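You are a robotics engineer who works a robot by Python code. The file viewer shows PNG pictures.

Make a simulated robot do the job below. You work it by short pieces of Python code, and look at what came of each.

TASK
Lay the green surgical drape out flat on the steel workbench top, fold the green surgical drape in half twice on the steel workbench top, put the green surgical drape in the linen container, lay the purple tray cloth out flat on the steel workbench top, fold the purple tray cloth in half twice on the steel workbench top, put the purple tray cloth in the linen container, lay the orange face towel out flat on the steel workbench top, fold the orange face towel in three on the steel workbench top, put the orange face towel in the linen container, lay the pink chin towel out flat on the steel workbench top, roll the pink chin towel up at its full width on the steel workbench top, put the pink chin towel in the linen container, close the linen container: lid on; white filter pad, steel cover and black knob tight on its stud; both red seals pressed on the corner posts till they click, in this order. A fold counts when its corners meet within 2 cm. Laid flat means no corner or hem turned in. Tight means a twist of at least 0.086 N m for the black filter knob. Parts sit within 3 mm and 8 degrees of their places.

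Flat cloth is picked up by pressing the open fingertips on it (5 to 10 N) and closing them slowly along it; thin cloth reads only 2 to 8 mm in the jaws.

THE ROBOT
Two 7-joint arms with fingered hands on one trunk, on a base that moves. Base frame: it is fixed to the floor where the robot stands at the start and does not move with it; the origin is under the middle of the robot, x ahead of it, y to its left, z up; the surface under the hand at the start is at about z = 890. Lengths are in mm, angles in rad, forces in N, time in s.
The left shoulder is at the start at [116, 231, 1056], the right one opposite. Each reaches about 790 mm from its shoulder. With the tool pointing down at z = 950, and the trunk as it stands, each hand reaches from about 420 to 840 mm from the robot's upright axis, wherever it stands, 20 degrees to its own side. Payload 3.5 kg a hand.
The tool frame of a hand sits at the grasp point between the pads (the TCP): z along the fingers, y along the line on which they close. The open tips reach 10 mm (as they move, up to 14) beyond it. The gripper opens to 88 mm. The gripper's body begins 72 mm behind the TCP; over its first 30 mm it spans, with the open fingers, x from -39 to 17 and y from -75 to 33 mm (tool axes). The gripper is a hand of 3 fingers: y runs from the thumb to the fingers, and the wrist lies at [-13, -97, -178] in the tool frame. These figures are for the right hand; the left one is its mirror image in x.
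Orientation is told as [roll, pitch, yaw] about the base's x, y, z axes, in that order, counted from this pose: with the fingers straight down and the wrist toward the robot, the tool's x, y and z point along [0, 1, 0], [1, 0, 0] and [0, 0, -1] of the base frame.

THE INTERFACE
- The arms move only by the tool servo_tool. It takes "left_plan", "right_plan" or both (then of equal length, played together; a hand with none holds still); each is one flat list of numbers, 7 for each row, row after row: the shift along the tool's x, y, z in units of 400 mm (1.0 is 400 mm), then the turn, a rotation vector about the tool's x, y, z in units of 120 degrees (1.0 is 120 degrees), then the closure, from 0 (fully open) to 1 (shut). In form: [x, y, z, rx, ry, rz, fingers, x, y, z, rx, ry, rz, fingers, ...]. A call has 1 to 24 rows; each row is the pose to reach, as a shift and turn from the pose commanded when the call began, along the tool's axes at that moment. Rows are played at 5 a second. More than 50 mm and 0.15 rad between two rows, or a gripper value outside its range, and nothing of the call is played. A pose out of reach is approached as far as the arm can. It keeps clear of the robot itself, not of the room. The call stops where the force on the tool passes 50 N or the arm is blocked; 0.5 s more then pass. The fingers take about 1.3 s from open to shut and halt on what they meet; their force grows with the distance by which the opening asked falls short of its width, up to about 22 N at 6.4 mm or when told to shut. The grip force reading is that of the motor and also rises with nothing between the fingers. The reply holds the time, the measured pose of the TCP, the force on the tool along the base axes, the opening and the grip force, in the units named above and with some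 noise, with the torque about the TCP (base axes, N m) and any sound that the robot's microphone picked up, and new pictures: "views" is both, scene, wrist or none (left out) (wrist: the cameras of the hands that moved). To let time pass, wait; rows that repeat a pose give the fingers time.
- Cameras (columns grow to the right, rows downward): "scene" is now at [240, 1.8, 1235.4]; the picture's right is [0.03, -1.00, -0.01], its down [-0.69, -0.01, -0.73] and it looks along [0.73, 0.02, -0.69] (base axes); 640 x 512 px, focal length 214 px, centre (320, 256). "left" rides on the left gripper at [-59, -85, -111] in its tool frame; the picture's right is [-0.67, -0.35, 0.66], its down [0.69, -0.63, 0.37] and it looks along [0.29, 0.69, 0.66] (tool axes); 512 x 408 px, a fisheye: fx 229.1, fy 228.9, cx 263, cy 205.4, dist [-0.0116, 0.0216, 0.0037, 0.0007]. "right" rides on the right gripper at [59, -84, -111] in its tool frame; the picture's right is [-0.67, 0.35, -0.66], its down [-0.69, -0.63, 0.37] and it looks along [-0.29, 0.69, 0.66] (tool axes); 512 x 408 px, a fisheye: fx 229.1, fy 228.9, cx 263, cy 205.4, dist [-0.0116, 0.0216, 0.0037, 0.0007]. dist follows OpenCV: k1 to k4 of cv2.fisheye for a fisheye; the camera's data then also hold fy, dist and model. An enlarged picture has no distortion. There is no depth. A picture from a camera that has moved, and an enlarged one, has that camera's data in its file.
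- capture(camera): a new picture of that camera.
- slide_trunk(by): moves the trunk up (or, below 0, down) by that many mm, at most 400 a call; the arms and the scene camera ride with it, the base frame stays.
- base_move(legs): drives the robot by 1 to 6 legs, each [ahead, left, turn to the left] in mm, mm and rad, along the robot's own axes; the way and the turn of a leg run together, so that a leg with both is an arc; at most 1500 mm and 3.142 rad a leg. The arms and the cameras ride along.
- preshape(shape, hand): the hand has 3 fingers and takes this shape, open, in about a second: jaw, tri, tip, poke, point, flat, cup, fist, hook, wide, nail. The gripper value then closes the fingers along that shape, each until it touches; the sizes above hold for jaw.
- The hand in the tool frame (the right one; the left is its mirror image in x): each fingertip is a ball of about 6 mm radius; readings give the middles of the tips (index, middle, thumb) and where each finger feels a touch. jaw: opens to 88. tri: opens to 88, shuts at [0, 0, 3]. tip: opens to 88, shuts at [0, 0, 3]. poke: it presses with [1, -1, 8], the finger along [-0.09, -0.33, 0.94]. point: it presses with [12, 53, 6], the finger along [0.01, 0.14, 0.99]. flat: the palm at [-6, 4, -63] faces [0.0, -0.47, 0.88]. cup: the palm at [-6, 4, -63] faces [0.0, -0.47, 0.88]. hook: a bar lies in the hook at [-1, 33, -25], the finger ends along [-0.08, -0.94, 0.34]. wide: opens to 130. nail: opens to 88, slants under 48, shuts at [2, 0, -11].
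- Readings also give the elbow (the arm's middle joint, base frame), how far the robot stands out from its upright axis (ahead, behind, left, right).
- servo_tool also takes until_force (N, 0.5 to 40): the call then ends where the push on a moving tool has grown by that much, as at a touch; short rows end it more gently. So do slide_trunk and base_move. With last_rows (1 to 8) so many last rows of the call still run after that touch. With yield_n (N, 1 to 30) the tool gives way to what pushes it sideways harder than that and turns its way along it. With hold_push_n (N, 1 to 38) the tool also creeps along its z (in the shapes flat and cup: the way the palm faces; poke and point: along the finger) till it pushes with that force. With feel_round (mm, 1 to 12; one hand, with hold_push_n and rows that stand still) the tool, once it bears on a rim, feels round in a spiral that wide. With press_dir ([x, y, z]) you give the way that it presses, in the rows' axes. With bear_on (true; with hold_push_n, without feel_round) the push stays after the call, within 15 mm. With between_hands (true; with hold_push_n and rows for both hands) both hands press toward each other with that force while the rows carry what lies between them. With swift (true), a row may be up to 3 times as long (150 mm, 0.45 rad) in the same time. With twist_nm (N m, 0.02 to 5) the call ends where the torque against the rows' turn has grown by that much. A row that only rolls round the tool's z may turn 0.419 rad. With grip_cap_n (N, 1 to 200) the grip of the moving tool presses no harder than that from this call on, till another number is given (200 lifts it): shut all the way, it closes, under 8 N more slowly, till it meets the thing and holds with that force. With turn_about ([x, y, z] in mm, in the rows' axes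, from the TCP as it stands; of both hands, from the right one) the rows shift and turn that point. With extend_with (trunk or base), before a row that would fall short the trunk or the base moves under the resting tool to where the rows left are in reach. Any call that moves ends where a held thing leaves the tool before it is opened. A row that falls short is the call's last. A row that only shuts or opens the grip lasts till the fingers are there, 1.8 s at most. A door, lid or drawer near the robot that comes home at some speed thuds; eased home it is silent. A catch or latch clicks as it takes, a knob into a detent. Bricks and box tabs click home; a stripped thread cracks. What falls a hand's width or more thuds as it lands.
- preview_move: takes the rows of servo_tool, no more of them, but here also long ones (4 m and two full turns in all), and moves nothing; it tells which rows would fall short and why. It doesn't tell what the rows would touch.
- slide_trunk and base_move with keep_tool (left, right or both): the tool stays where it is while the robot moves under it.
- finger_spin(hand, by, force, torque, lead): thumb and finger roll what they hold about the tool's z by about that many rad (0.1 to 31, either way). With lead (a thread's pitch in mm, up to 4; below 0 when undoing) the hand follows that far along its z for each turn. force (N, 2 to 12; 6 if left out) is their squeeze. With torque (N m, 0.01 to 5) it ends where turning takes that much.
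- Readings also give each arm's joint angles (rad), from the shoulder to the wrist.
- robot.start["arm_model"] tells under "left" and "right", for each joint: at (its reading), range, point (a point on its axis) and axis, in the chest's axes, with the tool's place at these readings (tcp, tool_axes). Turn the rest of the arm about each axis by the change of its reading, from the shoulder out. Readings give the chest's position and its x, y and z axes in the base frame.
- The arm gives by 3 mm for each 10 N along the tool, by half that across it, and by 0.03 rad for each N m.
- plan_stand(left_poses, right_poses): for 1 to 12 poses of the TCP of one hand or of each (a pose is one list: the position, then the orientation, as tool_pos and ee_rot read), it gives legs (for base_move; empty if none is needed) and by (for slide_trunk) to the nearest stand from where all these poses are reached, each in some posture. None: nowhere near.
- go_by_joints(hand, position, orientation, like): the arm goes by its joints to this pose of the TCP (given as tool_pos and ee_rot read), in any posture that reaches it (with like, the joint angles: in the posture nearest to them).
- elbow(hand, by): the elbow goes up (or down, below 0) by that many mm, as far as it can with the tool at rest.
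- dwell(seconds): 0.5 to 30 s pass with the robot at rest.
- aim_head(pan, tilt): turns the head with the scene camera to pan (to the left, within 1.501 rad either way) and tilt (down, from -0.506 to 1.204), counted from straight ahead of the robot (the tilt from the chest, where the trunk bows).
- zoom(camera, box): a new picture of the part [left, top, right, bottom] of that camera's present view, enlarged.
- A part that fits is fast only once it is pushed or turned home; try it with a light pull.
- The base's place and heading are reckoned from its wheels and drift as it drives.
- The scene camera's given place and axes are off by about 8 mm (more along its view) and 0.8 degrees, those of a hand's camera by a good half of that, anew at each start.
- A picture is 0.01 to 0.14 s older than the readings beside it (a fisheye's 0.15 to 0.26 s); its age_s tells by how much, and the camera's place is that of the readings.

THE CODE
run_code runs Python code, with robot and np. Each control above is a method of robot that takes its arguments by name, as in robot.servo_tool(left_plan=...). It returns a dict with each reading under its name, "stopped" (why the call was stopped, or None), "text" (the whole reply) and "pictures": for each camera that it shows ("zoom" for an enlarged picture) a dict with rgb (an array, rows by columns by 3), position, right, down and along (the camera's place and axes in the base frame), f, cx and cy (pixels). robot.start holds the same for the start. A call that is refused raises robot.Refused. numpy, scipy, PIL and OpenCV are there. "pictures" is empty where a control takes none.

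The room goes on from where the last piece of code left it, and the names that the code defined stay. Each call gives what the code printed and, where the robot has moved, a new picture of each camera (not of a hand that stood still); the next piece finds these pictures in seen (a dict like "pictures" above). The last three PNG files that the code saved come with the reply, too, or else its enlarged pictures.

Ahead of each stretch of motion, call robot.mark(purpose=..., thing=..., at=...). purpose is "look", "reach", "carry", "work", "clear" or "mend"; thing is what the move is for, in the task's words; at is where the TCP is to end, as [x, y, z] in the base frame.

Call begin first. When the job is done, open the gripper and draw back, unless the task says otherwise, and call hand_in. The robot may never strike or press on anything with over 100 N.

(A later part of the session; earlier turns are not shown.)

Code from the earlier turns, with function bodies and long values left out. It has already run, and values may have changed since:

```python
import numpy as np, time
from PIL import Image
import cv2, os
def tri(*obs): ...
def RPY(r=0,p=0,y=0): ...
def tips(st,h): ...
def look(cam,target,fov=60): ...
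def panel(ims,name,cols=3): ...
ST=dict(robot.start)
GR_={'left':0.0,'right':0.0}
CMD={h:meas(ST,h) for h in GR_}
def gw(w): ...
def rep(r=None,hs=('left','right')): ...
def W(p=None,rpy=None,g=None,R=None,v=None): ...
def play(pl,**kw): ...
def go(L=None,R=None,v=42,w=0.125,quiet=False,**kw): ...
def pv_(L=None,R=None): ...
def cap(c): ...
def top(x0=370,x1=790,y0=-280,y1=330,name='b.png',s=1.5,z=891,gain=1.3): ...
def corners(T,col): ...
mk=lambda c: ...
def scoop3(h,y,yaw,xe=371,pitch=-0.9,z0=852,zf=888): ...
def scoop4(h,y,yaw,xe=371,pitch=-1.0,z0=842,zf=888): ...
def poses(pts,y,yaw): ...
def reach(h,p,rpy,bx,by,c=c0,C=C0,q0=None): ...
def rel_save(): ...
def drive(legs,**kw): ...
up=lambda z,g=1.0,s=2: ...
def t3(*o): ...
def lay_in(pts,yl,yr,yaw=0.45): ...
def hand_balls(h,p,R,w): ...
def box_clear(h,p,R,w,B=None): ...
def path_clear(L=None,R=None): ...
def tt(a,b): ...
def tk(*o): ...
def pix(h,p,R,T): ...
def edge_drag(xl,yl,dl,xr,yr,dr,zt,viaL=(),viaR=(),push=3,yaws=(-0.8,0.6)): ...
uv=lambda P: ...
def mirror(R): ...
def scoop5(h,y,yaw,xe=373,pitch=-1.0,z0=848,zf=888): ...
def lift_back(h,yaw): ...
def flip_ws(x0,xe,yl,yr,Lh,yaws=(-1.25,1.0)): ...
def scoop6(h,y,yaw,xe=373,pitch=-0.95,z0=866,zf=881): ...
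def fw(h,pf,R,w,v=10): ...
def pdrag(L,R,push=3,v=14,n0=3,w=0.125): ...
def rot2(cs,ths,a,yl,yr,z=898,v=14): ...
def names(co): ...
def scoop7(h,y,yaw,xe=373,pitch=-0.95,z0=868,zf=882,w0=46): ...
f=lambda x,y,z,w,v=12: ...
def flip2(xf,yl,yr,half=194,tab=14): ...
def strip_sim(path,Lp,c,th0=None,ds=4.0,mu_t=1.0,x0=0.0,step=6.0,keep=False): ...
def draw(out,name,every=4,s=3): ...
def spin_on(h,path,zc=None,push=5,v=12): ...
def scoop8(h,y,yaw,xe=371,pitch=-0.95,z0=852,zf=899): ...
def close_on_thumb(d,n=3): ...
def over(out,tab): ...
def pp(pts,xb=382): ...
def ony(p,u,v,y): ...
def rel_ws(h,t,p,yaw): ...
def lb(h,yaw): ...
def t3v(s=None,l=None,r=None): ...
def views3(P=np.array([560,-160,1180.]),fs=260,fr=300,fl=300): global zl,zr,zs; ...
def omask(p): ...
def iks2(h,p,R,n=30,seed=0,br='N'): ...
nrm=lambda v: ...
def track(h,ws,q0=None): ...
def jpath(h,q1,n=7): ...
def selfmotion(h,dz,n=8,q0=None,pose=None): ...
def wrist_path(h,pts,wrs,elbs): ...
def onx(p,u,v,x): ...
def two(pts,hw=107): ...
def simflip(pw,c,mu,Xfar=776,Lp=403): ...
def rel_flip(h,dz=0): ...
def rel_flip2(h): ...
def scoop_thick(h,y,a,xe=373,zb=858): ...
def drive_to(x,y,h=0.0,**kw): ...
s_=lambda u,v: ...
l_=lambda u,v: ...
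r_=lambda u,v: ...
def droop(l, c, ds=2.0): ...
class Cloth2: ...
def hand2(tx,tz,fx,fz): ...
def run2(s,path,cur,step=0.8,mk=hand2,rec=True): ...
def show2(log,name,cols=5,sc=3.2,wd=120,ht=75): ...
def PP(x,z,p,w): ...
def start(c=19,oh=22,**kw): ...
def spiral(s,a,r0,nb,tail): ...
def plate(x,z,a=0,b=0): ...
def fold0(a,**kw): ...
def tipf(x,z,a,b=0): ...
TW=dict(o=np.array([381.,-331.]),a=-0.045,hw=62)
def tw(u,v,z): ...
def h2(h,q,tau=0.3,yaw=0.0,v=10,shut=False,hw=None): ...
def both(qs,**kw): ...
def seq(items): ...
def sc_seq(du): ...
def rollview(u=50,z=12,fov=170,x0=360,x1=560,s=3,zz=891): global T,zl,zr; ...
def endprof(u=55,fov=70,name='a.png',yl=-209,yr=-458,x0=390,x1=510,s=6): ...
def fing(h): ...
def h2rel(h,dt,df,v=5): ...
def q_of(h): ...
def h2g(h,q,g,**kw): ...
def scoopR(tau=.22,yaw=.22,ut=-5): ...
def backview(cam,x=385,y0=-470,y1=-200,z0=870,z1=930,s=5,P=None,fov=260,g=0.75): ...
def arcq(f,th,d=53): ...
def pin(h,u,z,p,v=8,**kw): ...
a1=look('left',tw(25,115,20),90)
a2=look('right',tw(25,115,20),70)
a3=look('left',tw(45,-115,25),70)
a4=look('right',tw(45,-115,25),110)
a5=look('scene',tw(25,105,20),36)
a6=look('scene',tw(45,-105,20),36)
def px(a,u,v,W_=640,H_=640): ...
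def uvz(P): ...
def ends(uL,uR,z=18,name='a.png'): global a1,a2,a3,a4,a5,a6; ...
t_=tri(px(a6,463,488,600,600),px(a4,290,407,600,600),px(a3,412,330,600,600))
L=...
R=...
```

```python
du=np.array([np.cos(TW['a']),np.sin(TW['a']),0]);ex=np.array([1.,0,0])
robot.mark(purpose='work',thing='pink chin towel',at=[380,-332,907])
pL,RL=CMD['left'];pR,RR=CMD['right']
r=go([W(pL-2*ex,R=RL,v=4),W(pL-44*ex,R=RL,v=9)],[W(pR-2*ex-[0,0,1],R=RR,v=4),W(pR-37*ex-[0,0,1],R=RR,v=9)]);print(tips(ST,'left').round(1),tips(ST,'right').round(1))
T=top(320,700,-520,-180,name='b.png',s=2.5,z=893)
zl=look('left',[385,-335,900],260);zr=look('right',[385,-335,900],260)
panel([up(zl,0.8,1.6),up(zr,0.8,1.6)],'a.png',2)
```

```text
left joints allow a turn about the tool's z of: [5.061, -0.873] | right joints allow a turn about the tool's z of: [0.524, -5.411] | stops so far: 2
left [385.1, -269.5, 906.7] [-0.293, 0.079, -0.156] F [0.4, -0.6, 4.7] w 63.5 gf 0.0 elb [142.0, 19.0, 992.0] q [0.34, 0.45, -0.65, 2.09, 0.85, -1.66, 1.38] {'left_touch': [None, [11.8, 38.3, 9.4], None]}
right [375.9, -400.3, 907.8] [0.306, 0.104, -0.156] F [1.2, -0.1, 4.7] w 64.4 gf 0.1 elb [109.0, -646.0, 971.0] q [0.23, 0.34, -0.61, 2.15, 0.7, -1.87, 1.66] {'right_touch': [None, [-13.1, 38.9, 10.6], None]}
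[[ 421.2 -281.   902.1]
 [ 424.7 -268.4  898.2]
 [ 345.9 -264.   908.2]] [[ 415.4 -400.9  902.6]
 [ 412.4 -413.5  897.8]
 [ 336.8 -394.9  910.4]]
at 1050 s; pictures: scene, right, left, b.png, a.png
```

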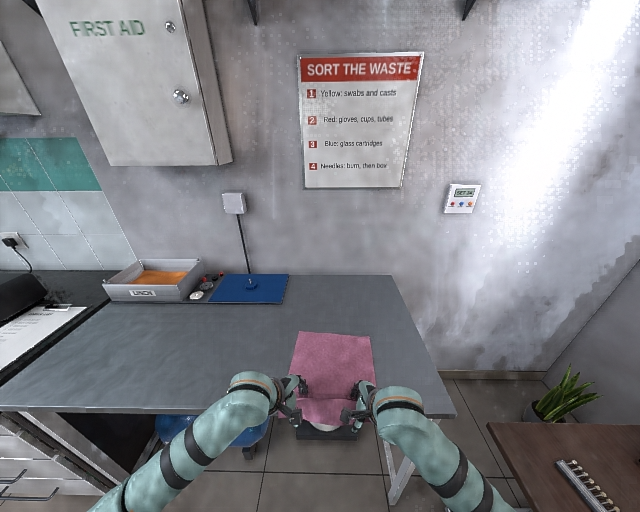

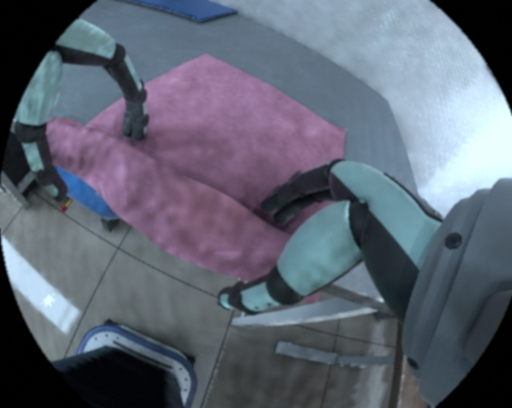

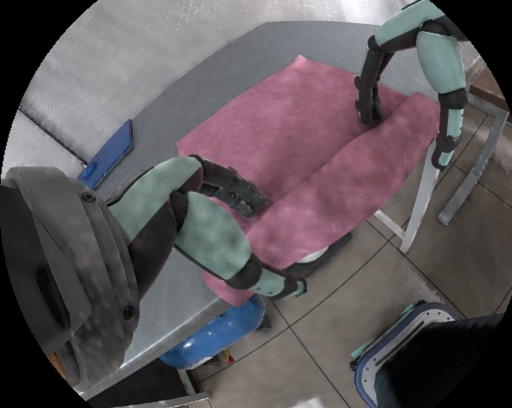

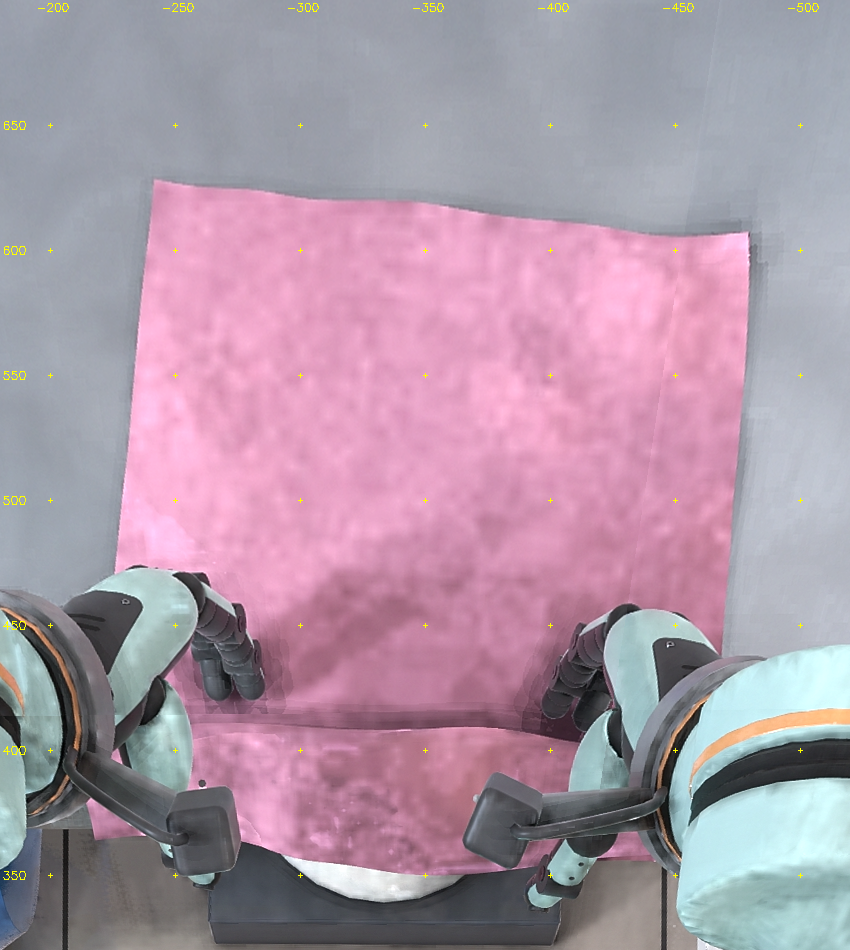

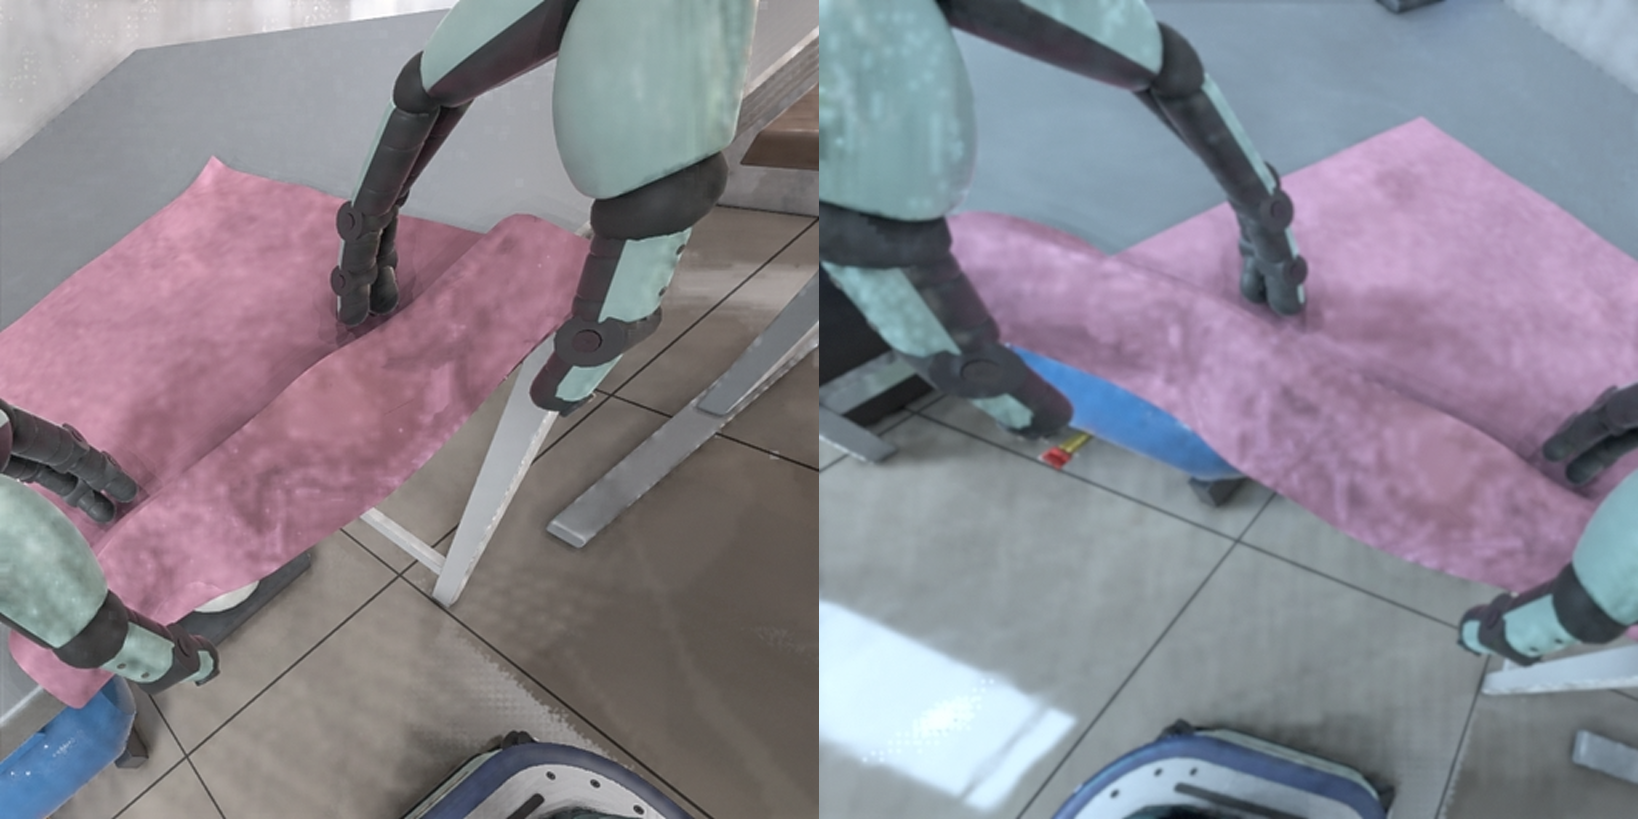

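```python
def rotH(h,pitch,tau=.3,yaw=0.):
    s=1 if h=='left' else -1;return RPY(-s*tau,pitch,TW['a']-s*yaw)
def loc(h,which,d):
    s=1 if h=='left' else -1
    return {'mid':np.array([s*9.,d/2-0.25,2.8]),'fin':np.array([s*2.,d/2-0.25,2.7]),'thumb':np.array([0,-d/2-0.25,2.7])}[which]
def anc(h,which,P,pitch,d,tau=.3,yaw=0.,v=10,shut=False):
    Rm=rotH(h,pitch,tau,yaw);return W(np.array(P,float)-Rm@loc(h,which,d),R=Rm,g=1.0 if shut else gw(d-12.5),v=v)
def cpt(h,which):
    p,Rm=CMD[h];return p+Rm@loc(h,which,88*(1-GR_[h])+12.5)
TW.update(o=np.array([381.,-337.]),a=-0.088)
ws={}
for h in('left','right'):
    P=cpt(h,'mid');print(h,P)
    ws[h]=[anc(h,'mid',P,-0.15,88,.29,.06,14),anc(h,'mid',P-[1,0,0.3],-0.42,90,.26,.14,14),anc(h,'mid',P-[2,0,0.8],-0.66,90,.23,.2,14)]
    for w_ in ws[h]: print((w_['p']+w_['R']@loc(h,'thumb',88*(1-w_['g'])+12.5)).round())
print(pv_(ws['left'],ws['right']))
```

```text
left [ 422.9 -268.1  897.8]
[ 335. -264.  887.]
[ 339. -258.  863.]
[ 349. -256.  843.]
right [ 411.5 -414.1  896.8]
[ 324. -403.  886.]
[ 327. -410.  862.]
[ 337. -414.  842.]
(True, 8, 'every row is in reach')
at 1050 s; pictures: scene
```

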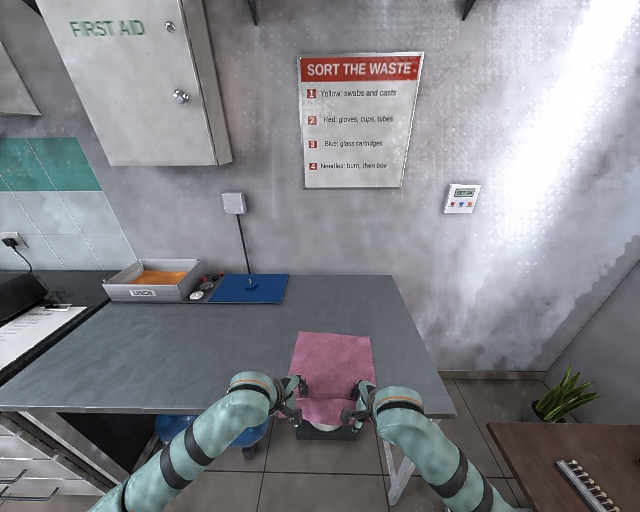

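```python
r=go(ws['left'],ws['right']);print(tips(ST,'left').round(1),tips(ST,'right').round(1))
print(cap('left')['position'],cap('right')['position'])
i1=backview('right',x=365,y0=-480,y1=-200,z0=850,z1=925,P=[365,-330,890],fov=300);i2=backview('left',x=365,y0=-480,y1=-200,z0=850,z1=925,P=[365,-330,890],fov=300)
Image.fromarray(np.vstack([i1,i2])).save('a.png')
T=top(320,470,-490,-190,name='b.png',s=3.5,z=889)
```

```text
left joints allow a turn about the tool's z of: [3.84, -0.698] | right joints allow a turn about the tool's z of: [0.873, -2.967] | stops so far: 2
left [383.2, -264.5, 872.1] [-0.225, -0.658, -0.292] F [-1.1, 0.5, 1.5] w 78.0 gf 0.1 elb [15.0, 34.0, 975.0] q [-0.05, 0.49, -0.72, 1.98, -0.47, -0.47, 1.22] 
right [371.0, -410.6, 872.2] [0.234, -0.661, 0.108] F [0.2, -0.9, 3.2] w 77.2 gf 0.0 elb [33.0, -716.0, 985.0] q [0.01, 0.58, -0.91, 2.03, -0.71, -0.83, 1.75] 
[[ 415.8 -279.9  898.1]
 [ 421.8 -268.3  895.7]
 [ 350.4 -254.8  842.4]] [[ 406.7 -401.6  898.7]
 [ 411.3 -414.5  896.4]
 [ 337.6 -413.7  842.2]]
[ 237.2 -255.4  915.7] [ 224.3 -393.5  916. ]
at 1055 s; pictures: scene, right, left, a.png, b.png
```

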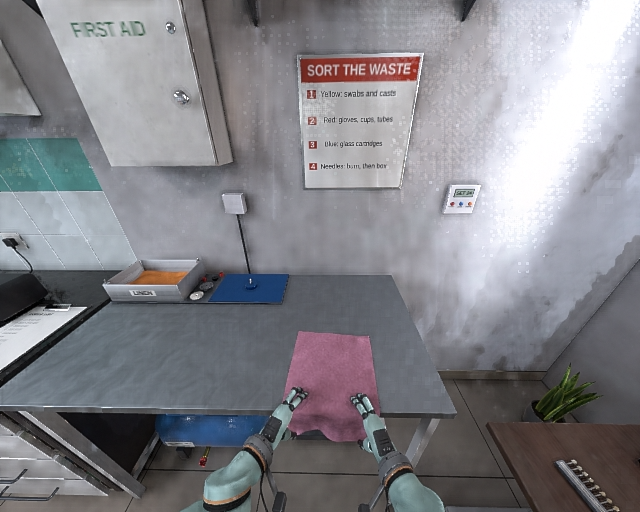

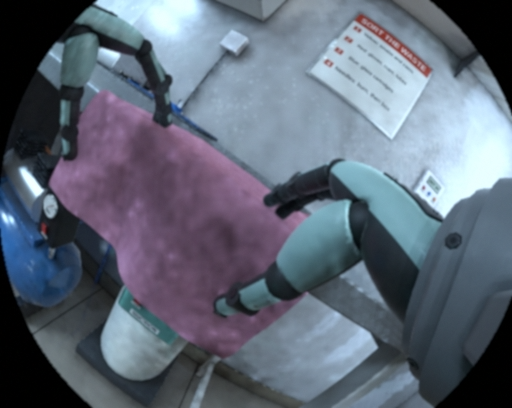

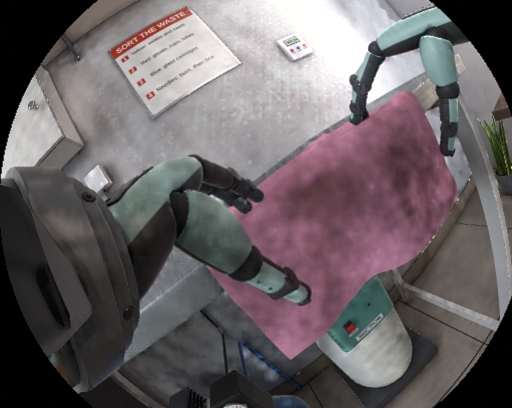

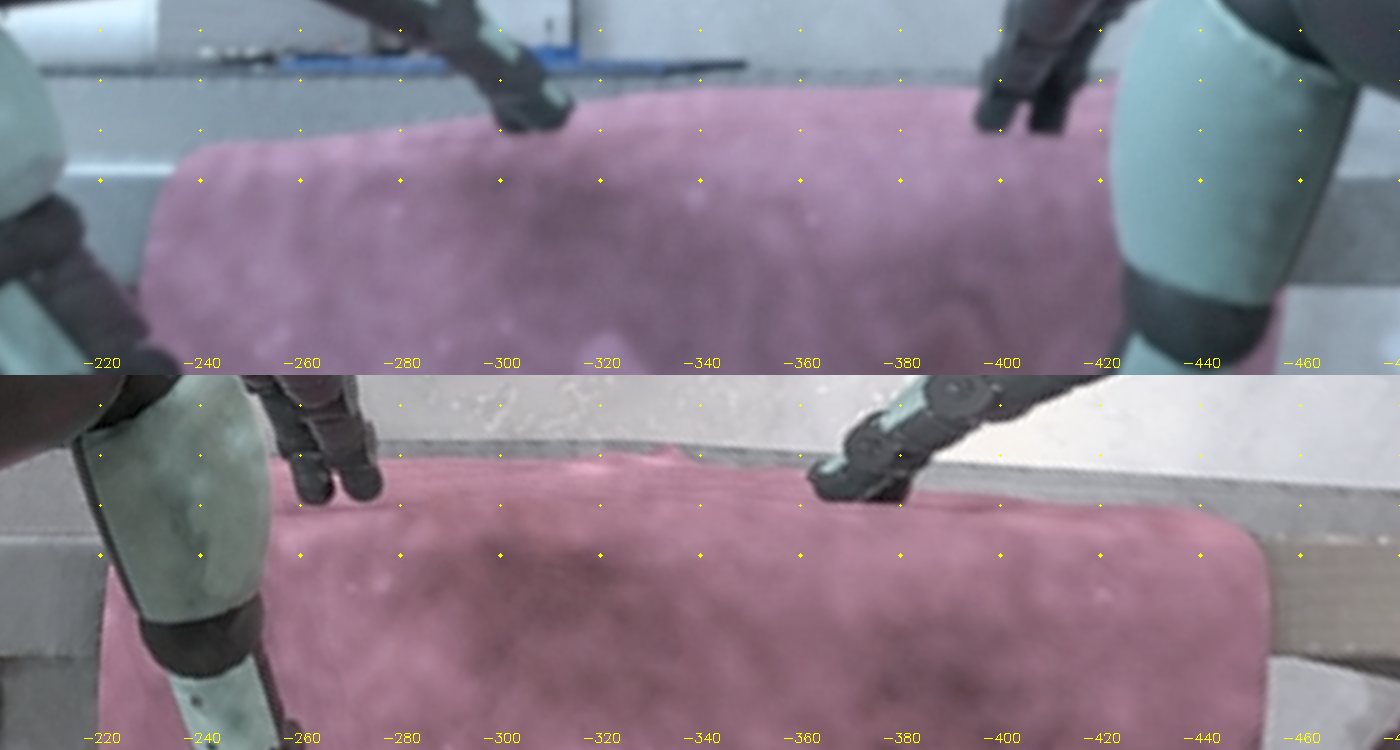

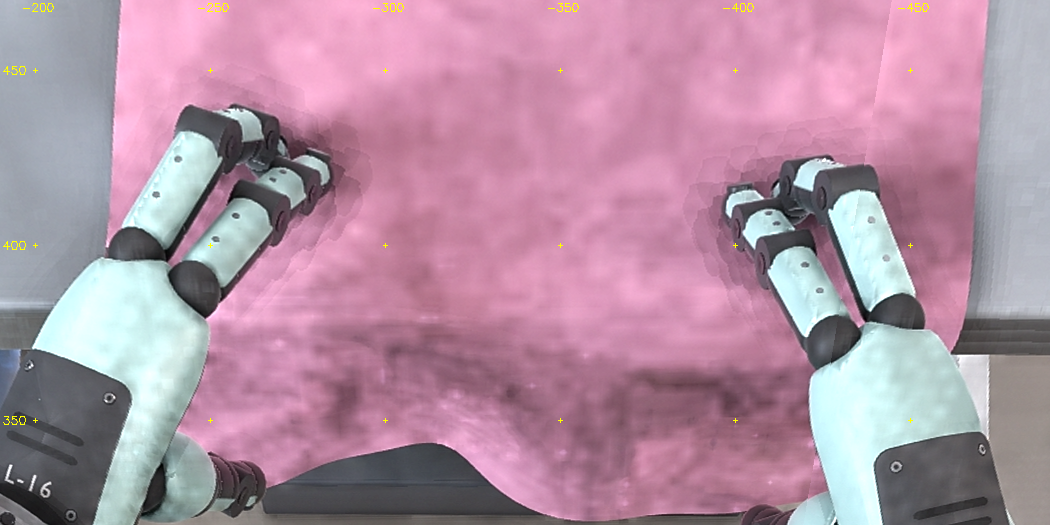

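```python
robot.mark(purpose='mend',thing='pink chin towel',at=[490,-337,905])
ws={};TW.update(a=-0.05)
for h,dx,z0,z1,y1 in(('left',112,896.3,897.6,-262),('right',122,895.9,896.9,-408)):
    P=cpt(h,'mid');print(h,P)
    ws[h]=[anc(h,'mid',[P[0],P[1],z0+0.3],-0.35,90,.26,.12,14),anc(h,'mid',[P[0]+6,P[1],z1],0.04,90,.3,.02,14),anc(h,'mid',[P[0]+dx*.55,(P[1]+y1)/2,z1],0.07,90,.3,-0.02,16),anc(h,'mid',[P[0]+dx,y1,z1],0.07,90,.3,-0.04,14)]
    for w_ in ws[h]: w_['g']=GR_[h]
print(pv_(ws['left'],ws['right']))
r=go(ws['left'],ws['right']);print(tips(ST,'left').round(1),tips(ST,'right').round(1))
T=top(340,780,-500,-170,name='b.png',s=2.2,z=891)
zl=look('left',[400,-335,890],260);zr=look('right',[400,-335,890],260)
panel([up(zl,0.8,1.6),up(zr,0.8,1.6)],'a.png',2)
```

```text
left [ 420.9 -268.1  897. ]
right [ 409.5 -414.1  896. ]
(True, 15, 'every row is in reach')
left joints allow a turn about the tool's z of: [2.443, -1.047] | right joints allow a turn about the tool's z of: [1.047, -2.967] | stops so far: 2
left [489.9, -269.2, 906.4] [-0.297, 0.068, -0.014] F [-1.6, -0.5, 2.8] w 78.0 gf 0.1 elb [190.0, -30.0, 1002.0] q [0.5, 0.3, -0.51, 1.73, 0.79, -1.58, 1.28] {'left_touch': [None, [12.3, 47.0, 10.4], None]}
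right [488.7, -396.8, 906.9] [0.3, 0.07, -0.086] F [-0.7, 0.2, 3.5] w 77.5 gf 0.1 elb [194.0, -647.0, 1011.0] q [0.53, 0.38, -0.6, 1.77, 0.78, -1.59, 1.49] {'right_touch': [None, [-12.2, 47.9, 10.5], None]}
[[ 533.8 -275.2  902.5]
 [ 534.1 -262.7  898.3]
 [ 444.6 -268.9  906.9]] [[ 533.9 -395.5  902.6]
 [ 532.8 -409.3  897.9]
 [ 444.  -392.4  907.7]]
at 1058 s; pictures: scene, right, left, b.png, a.png
```

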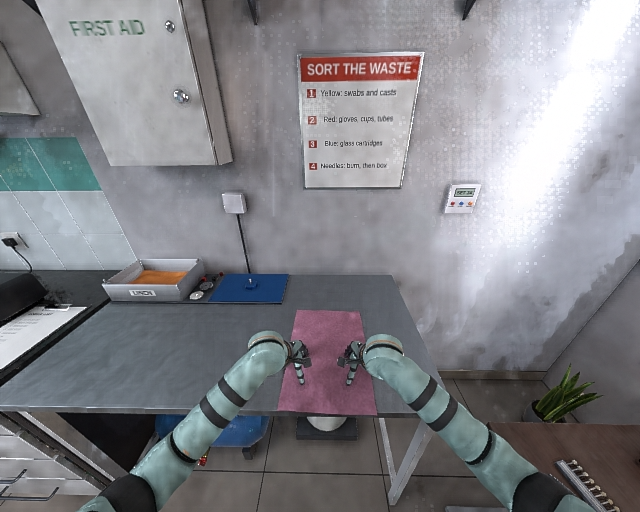

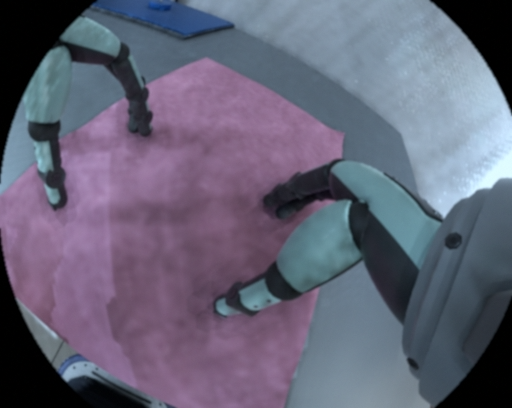

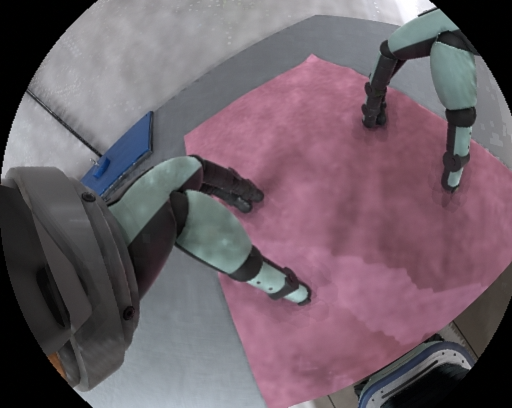

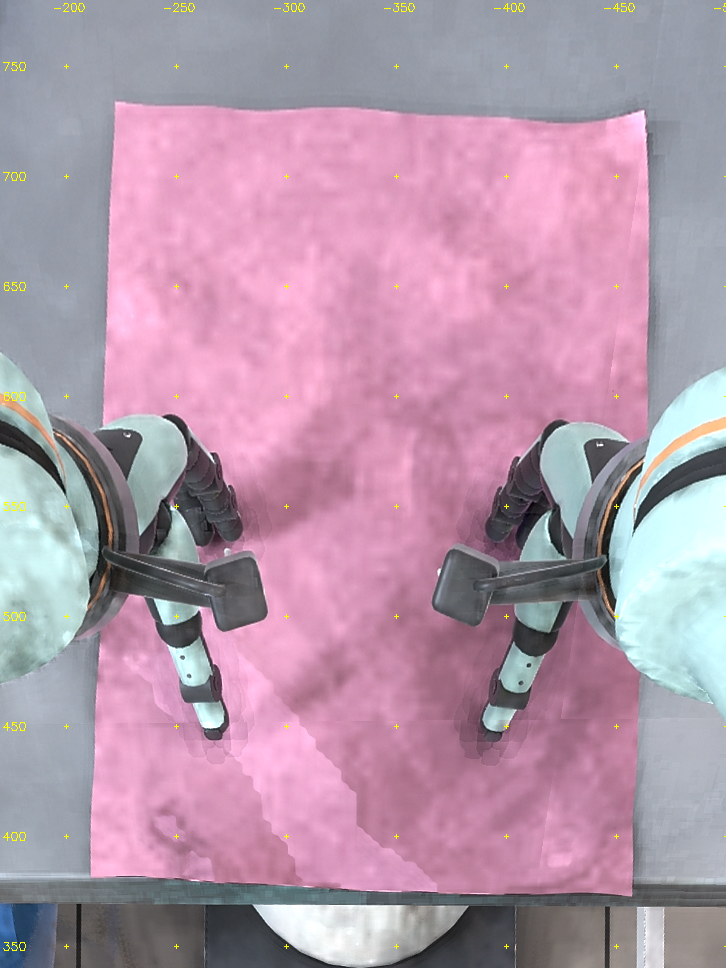

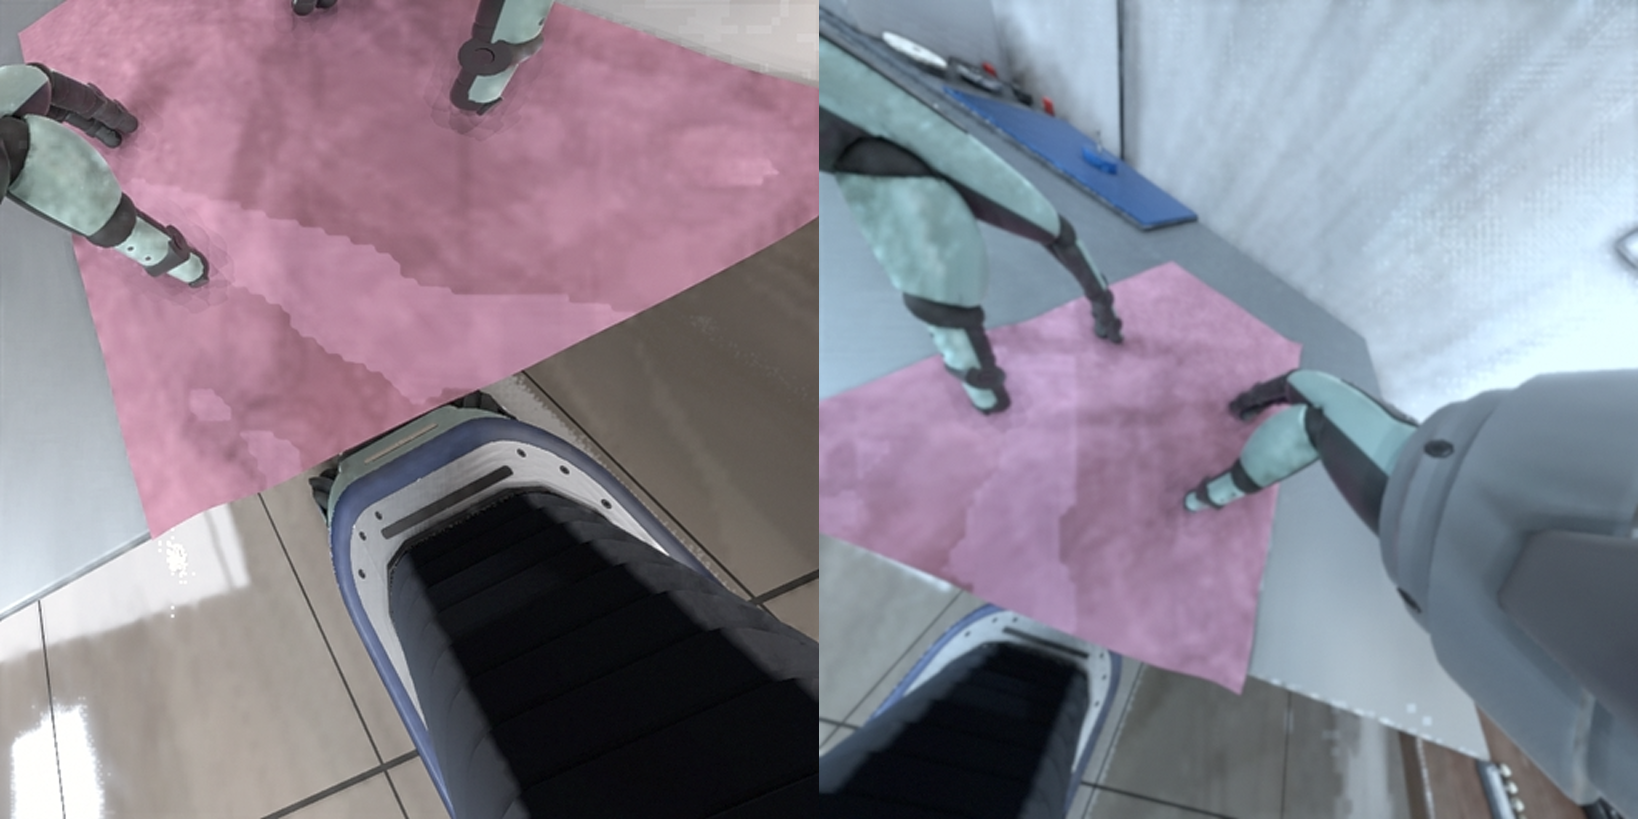

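```python
TW.update(o=np.array([381.,-334.5]),a=0.0,hw=69)
for tau1,yaw1 in((.22,.2),(.3,0),(.22,0),(.25,.08),(.3,.1),(.35,.15)):
    e=rotH('right',-.85,tau1,yaw1).T@[0,-1,0]
    print(tau1,yaw1,[np.round(rotH('right',p_,.3,0)@e,2).tolist() for p_ in(0,.6)])
def scoopB(ut=-11,tau=.26,yaw=.05,ub=-36):
    k1=dict(tau=tau,yaw=yaw)
    return [([ub+2,12,ub+44,34],dict(v=20,**k1)),([ub-2,-10,ub+36,24],dict(v=16,**k1)),([ub+8,-23,ub+42,21],dict(v=14,**k1)),([ut,-21,ut+35,21],dict(v=10,**k1)),([ut,-4,ut+23,25],dict(v=10,**k1)),([ut,4,ut+18,26],dict(v=8,**k1))]
L,R=seq([([50,24,130,22],dict(v=14)),([0,24,58,30],dict(v=30))]+scoopB())
print(pv_(L,R))
```

```text
0.22 0.2 [[-0.13, -0.99, 0.07], [-0.07, -0.99, 0.13]]
0.3 0 [[0.0, -1.0, -0.0], [-0.0, -1.0, -0.0]]
0.22 0 [[0.0, -1.0, -0.08], [-0.05, -1.0, -0.07]]
0.25 0.08 [[-0.05, -1.0, 0.01], [-0.04, -1.0, 0.04]]
0.3 0.1 [[-0.07, -1.0, 0.08], [-0.01, -1.0, 0.1]]
0.35 0.15 [[-0.1, -0.98, 0.16], [0.01, -0.98, 0.19]]
(True, 15, 'every row is in reach')
at 1058 s; pictures: scene
```

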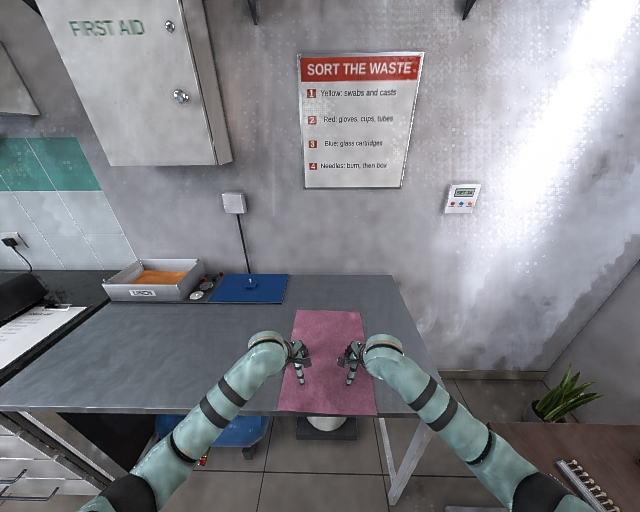

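```python
robot.mark(purpose='work',thing='pink chin towel',at=[372,-334,905])
pL,RL=CMD['left'];pR,RR=CMD['right']
r=go([W(pL-21.5*ex,R=RL,v=8)],[W(pR-17*ex,R=RR,v=8)],quiet=True)
T=top(330,500,-480,-190,name='b.png',s=3.5,z=890)
print(corners(T,'pink') if False else '')
```

```text
at 1059 s; pictures: scene, right, left, b.png
```

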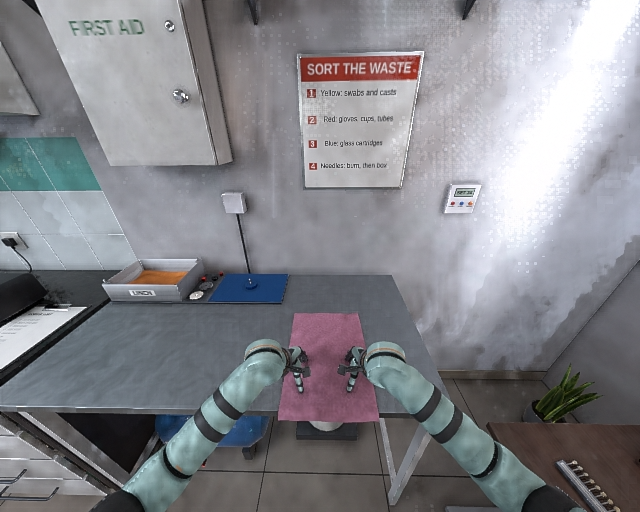

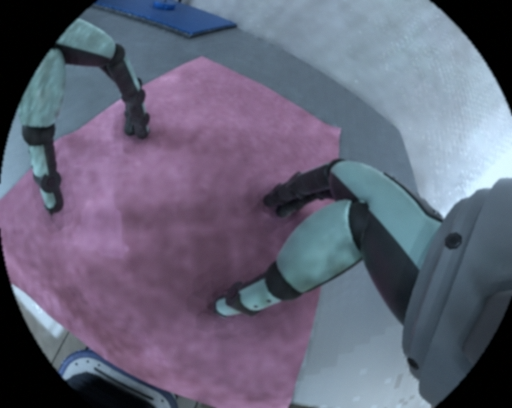

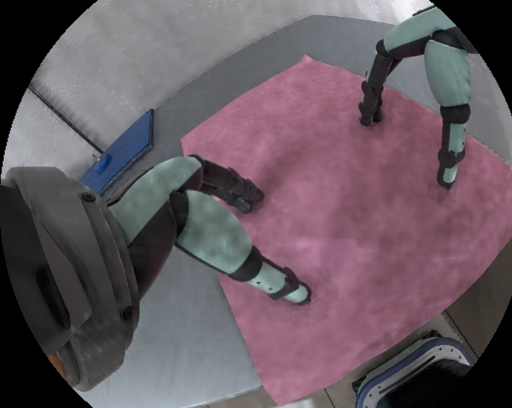

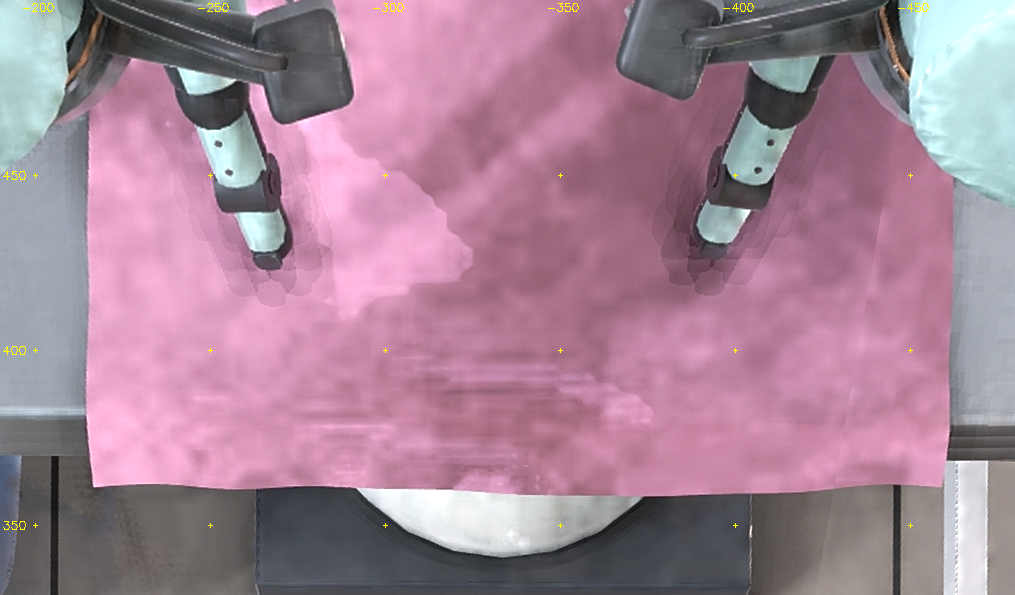

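```python
TW.update(o=np.array([381.,-337.5]),a=0.0,hw=69)
L,R=seq([([36,26,122,22],dict(v=14)),([-2,24,60,32],dict(v=30))]+scoopB(ut=-11,tau=.27))
r=go(L,R)
print(fing('left'),fing('right'))
T=top(330,480,-480,-190,name='b.png',s=3.5,z=893)
a1=look('left',tw(-6,69,8),130);a2=look('right',tw(-6,69,8),90);a3=look('left',tw(-6,-69,8),90);a4=look('right',tw(-6,-69,8),130)
panel([cv2.resize(np.array(up(a,0.7,1.2)),(700,700)) for a in (a1,a2,a3,a4)],'a.png',2)
```

```text
left joints allow a turn about the tool's z of: [3.316, -0.698] | right joints allow a turn about the tool's z of: [0.698, -3.491] | stops so far: 2
left [378.4, -267.1, 905.4] [-0.26, -0.889, -0.054] F [0.1, 0.9, -0.2] w 18.9 gf 4.5 elb [1.0, 14.0, 969.0] q [-0.09, 0.42, -0.83, 1.97, -1.19, -0.71, 1.91] 
right [378.2, -406.8, 906.5] [0.276, -0.885, 0.045] F [0.3, -0.2, 0.5] w 23.5 gf 2.6 elb [-0.0, -689.0, 977.0] q [-0.09, 0.49, -0.83, 1.99, -1.19, -0.71, 1.97] 
[[  9.   63.6  26.9]
 [ 11.   77.7  23.6]
 [-11.7  69.8   0.7]] [[  8.6 -63.3  29.5]
 [ 12.5 -77.4  27.2]
 [-12.2 -69.5   2.3]]
at 1063 s; pictures: scene, right, left, b.png, a.png
```

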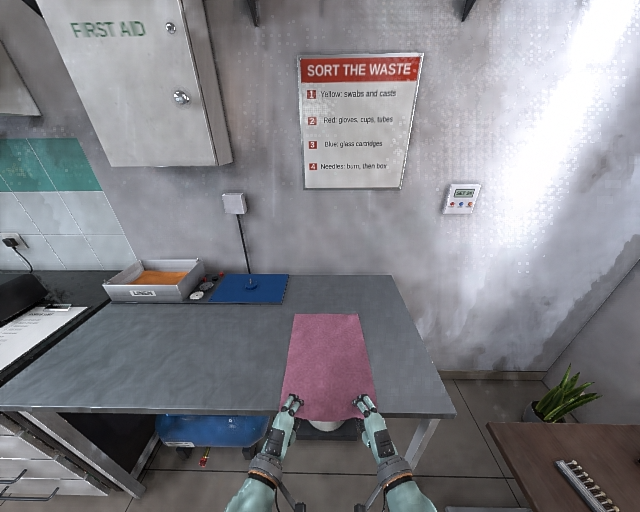

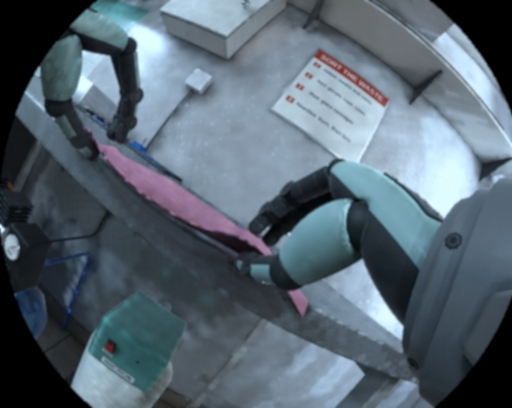

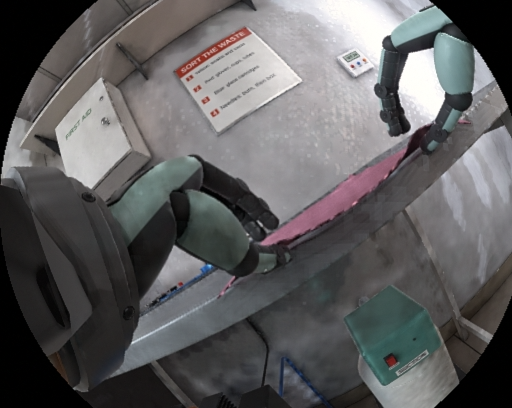

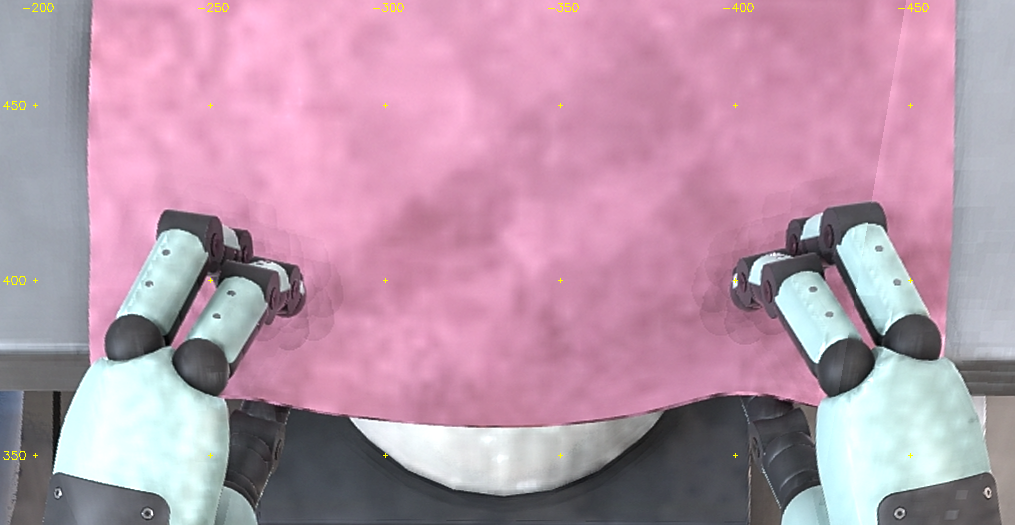

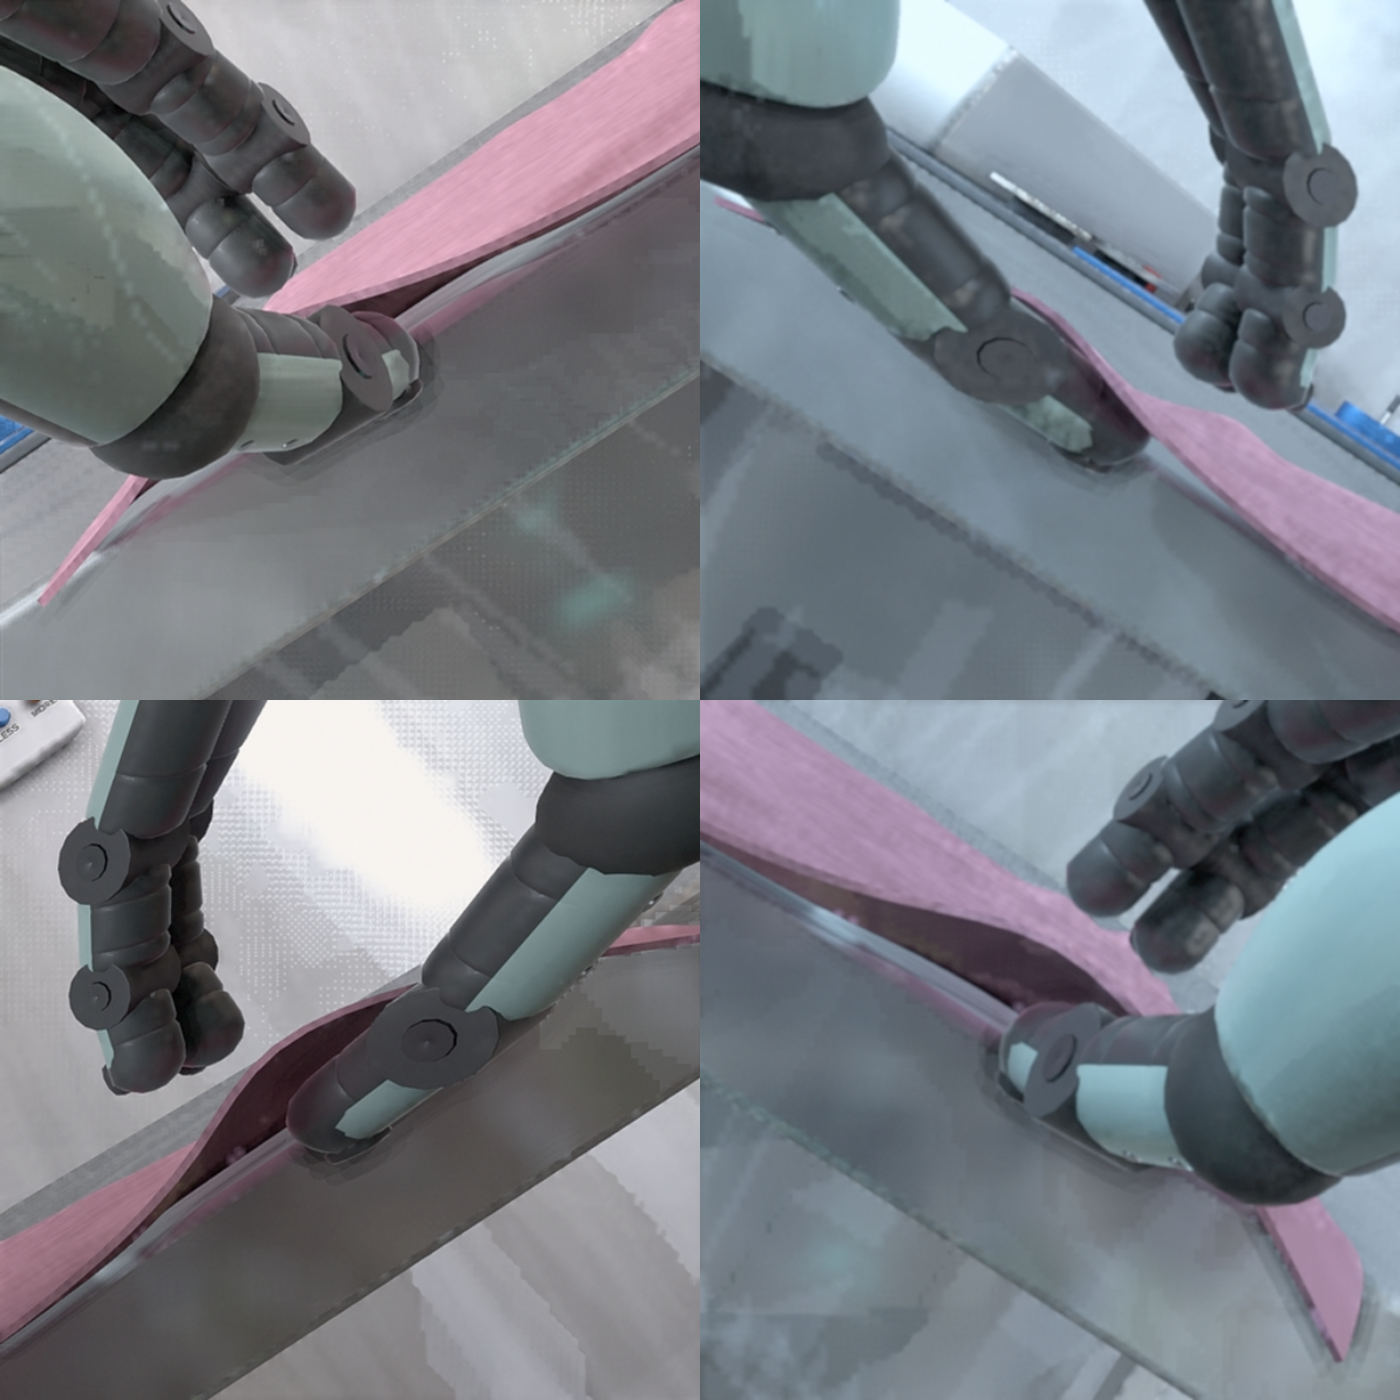

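```python
pl={}
for h in('left','right'):
    p,Rm=CMD[h];pl[h]=[(p+[-3,0,-1.5],Rm,GR_[h]),(p+[-4,0,-2],Rm,1.0)]+[(p+[-4,0,-2],Rm,1.0)]*3
r=play(pl);rep(r,['left','right'])
print(fing('left'),fing('right'))
T=top(330,480,-480,-190,name='b.png',s=3.5,z=897)
a1=look('left',tw(-6,69,8),130);a2=look('right',tw(-6,69,8),90);a3=look('left',tw(-6,-69,8),90);a4=look('right',tw(-6,-69,8),130)
panel([cv2.resize(np.array(up(a,0.7,1.2)),(700,700)) for a in (a1,a2,a3,a4)],'a.png',2)
```

```text
left joints allow a turn about the tool's z of: [3.316, -0.698] | right joints allow a turn about the tool's z of: [0.698, -3.491] | stops so far: 2
left [375.2, -268.2, 903.7] [-0.261, -0.889, -0.054] F [1.0, -0.1, 0.7] w 0.0 gf 12.9 elb [-4.0, 18.0, 968.0] q [-0.1, 0.42, -0.84, 1.97, -1.21, -0.71, 1.92] 
right [373.7, -408.6, 905.0] [0.279, -0.887, 0.046] F [-0.2, 0.0, 0.4] w 0.1 gf 11.2 elb [1.0, -691.0, 977.0] q [-0.1, 0.49, -0.83, 1.99, -1.21, -0.71, 1.99] 
[[-1.6 61.8 16.7]
 [ 1.  77.5 11.9]
 [-7.8 68.1  6.2]] [[ -4.  -64.3  17.5]
 [  0.9 -79.   13.8]
 [ -9.4 -69.8   7.9]]
at 1065 s; pictures: scene, right, left, b.png, a.png
```

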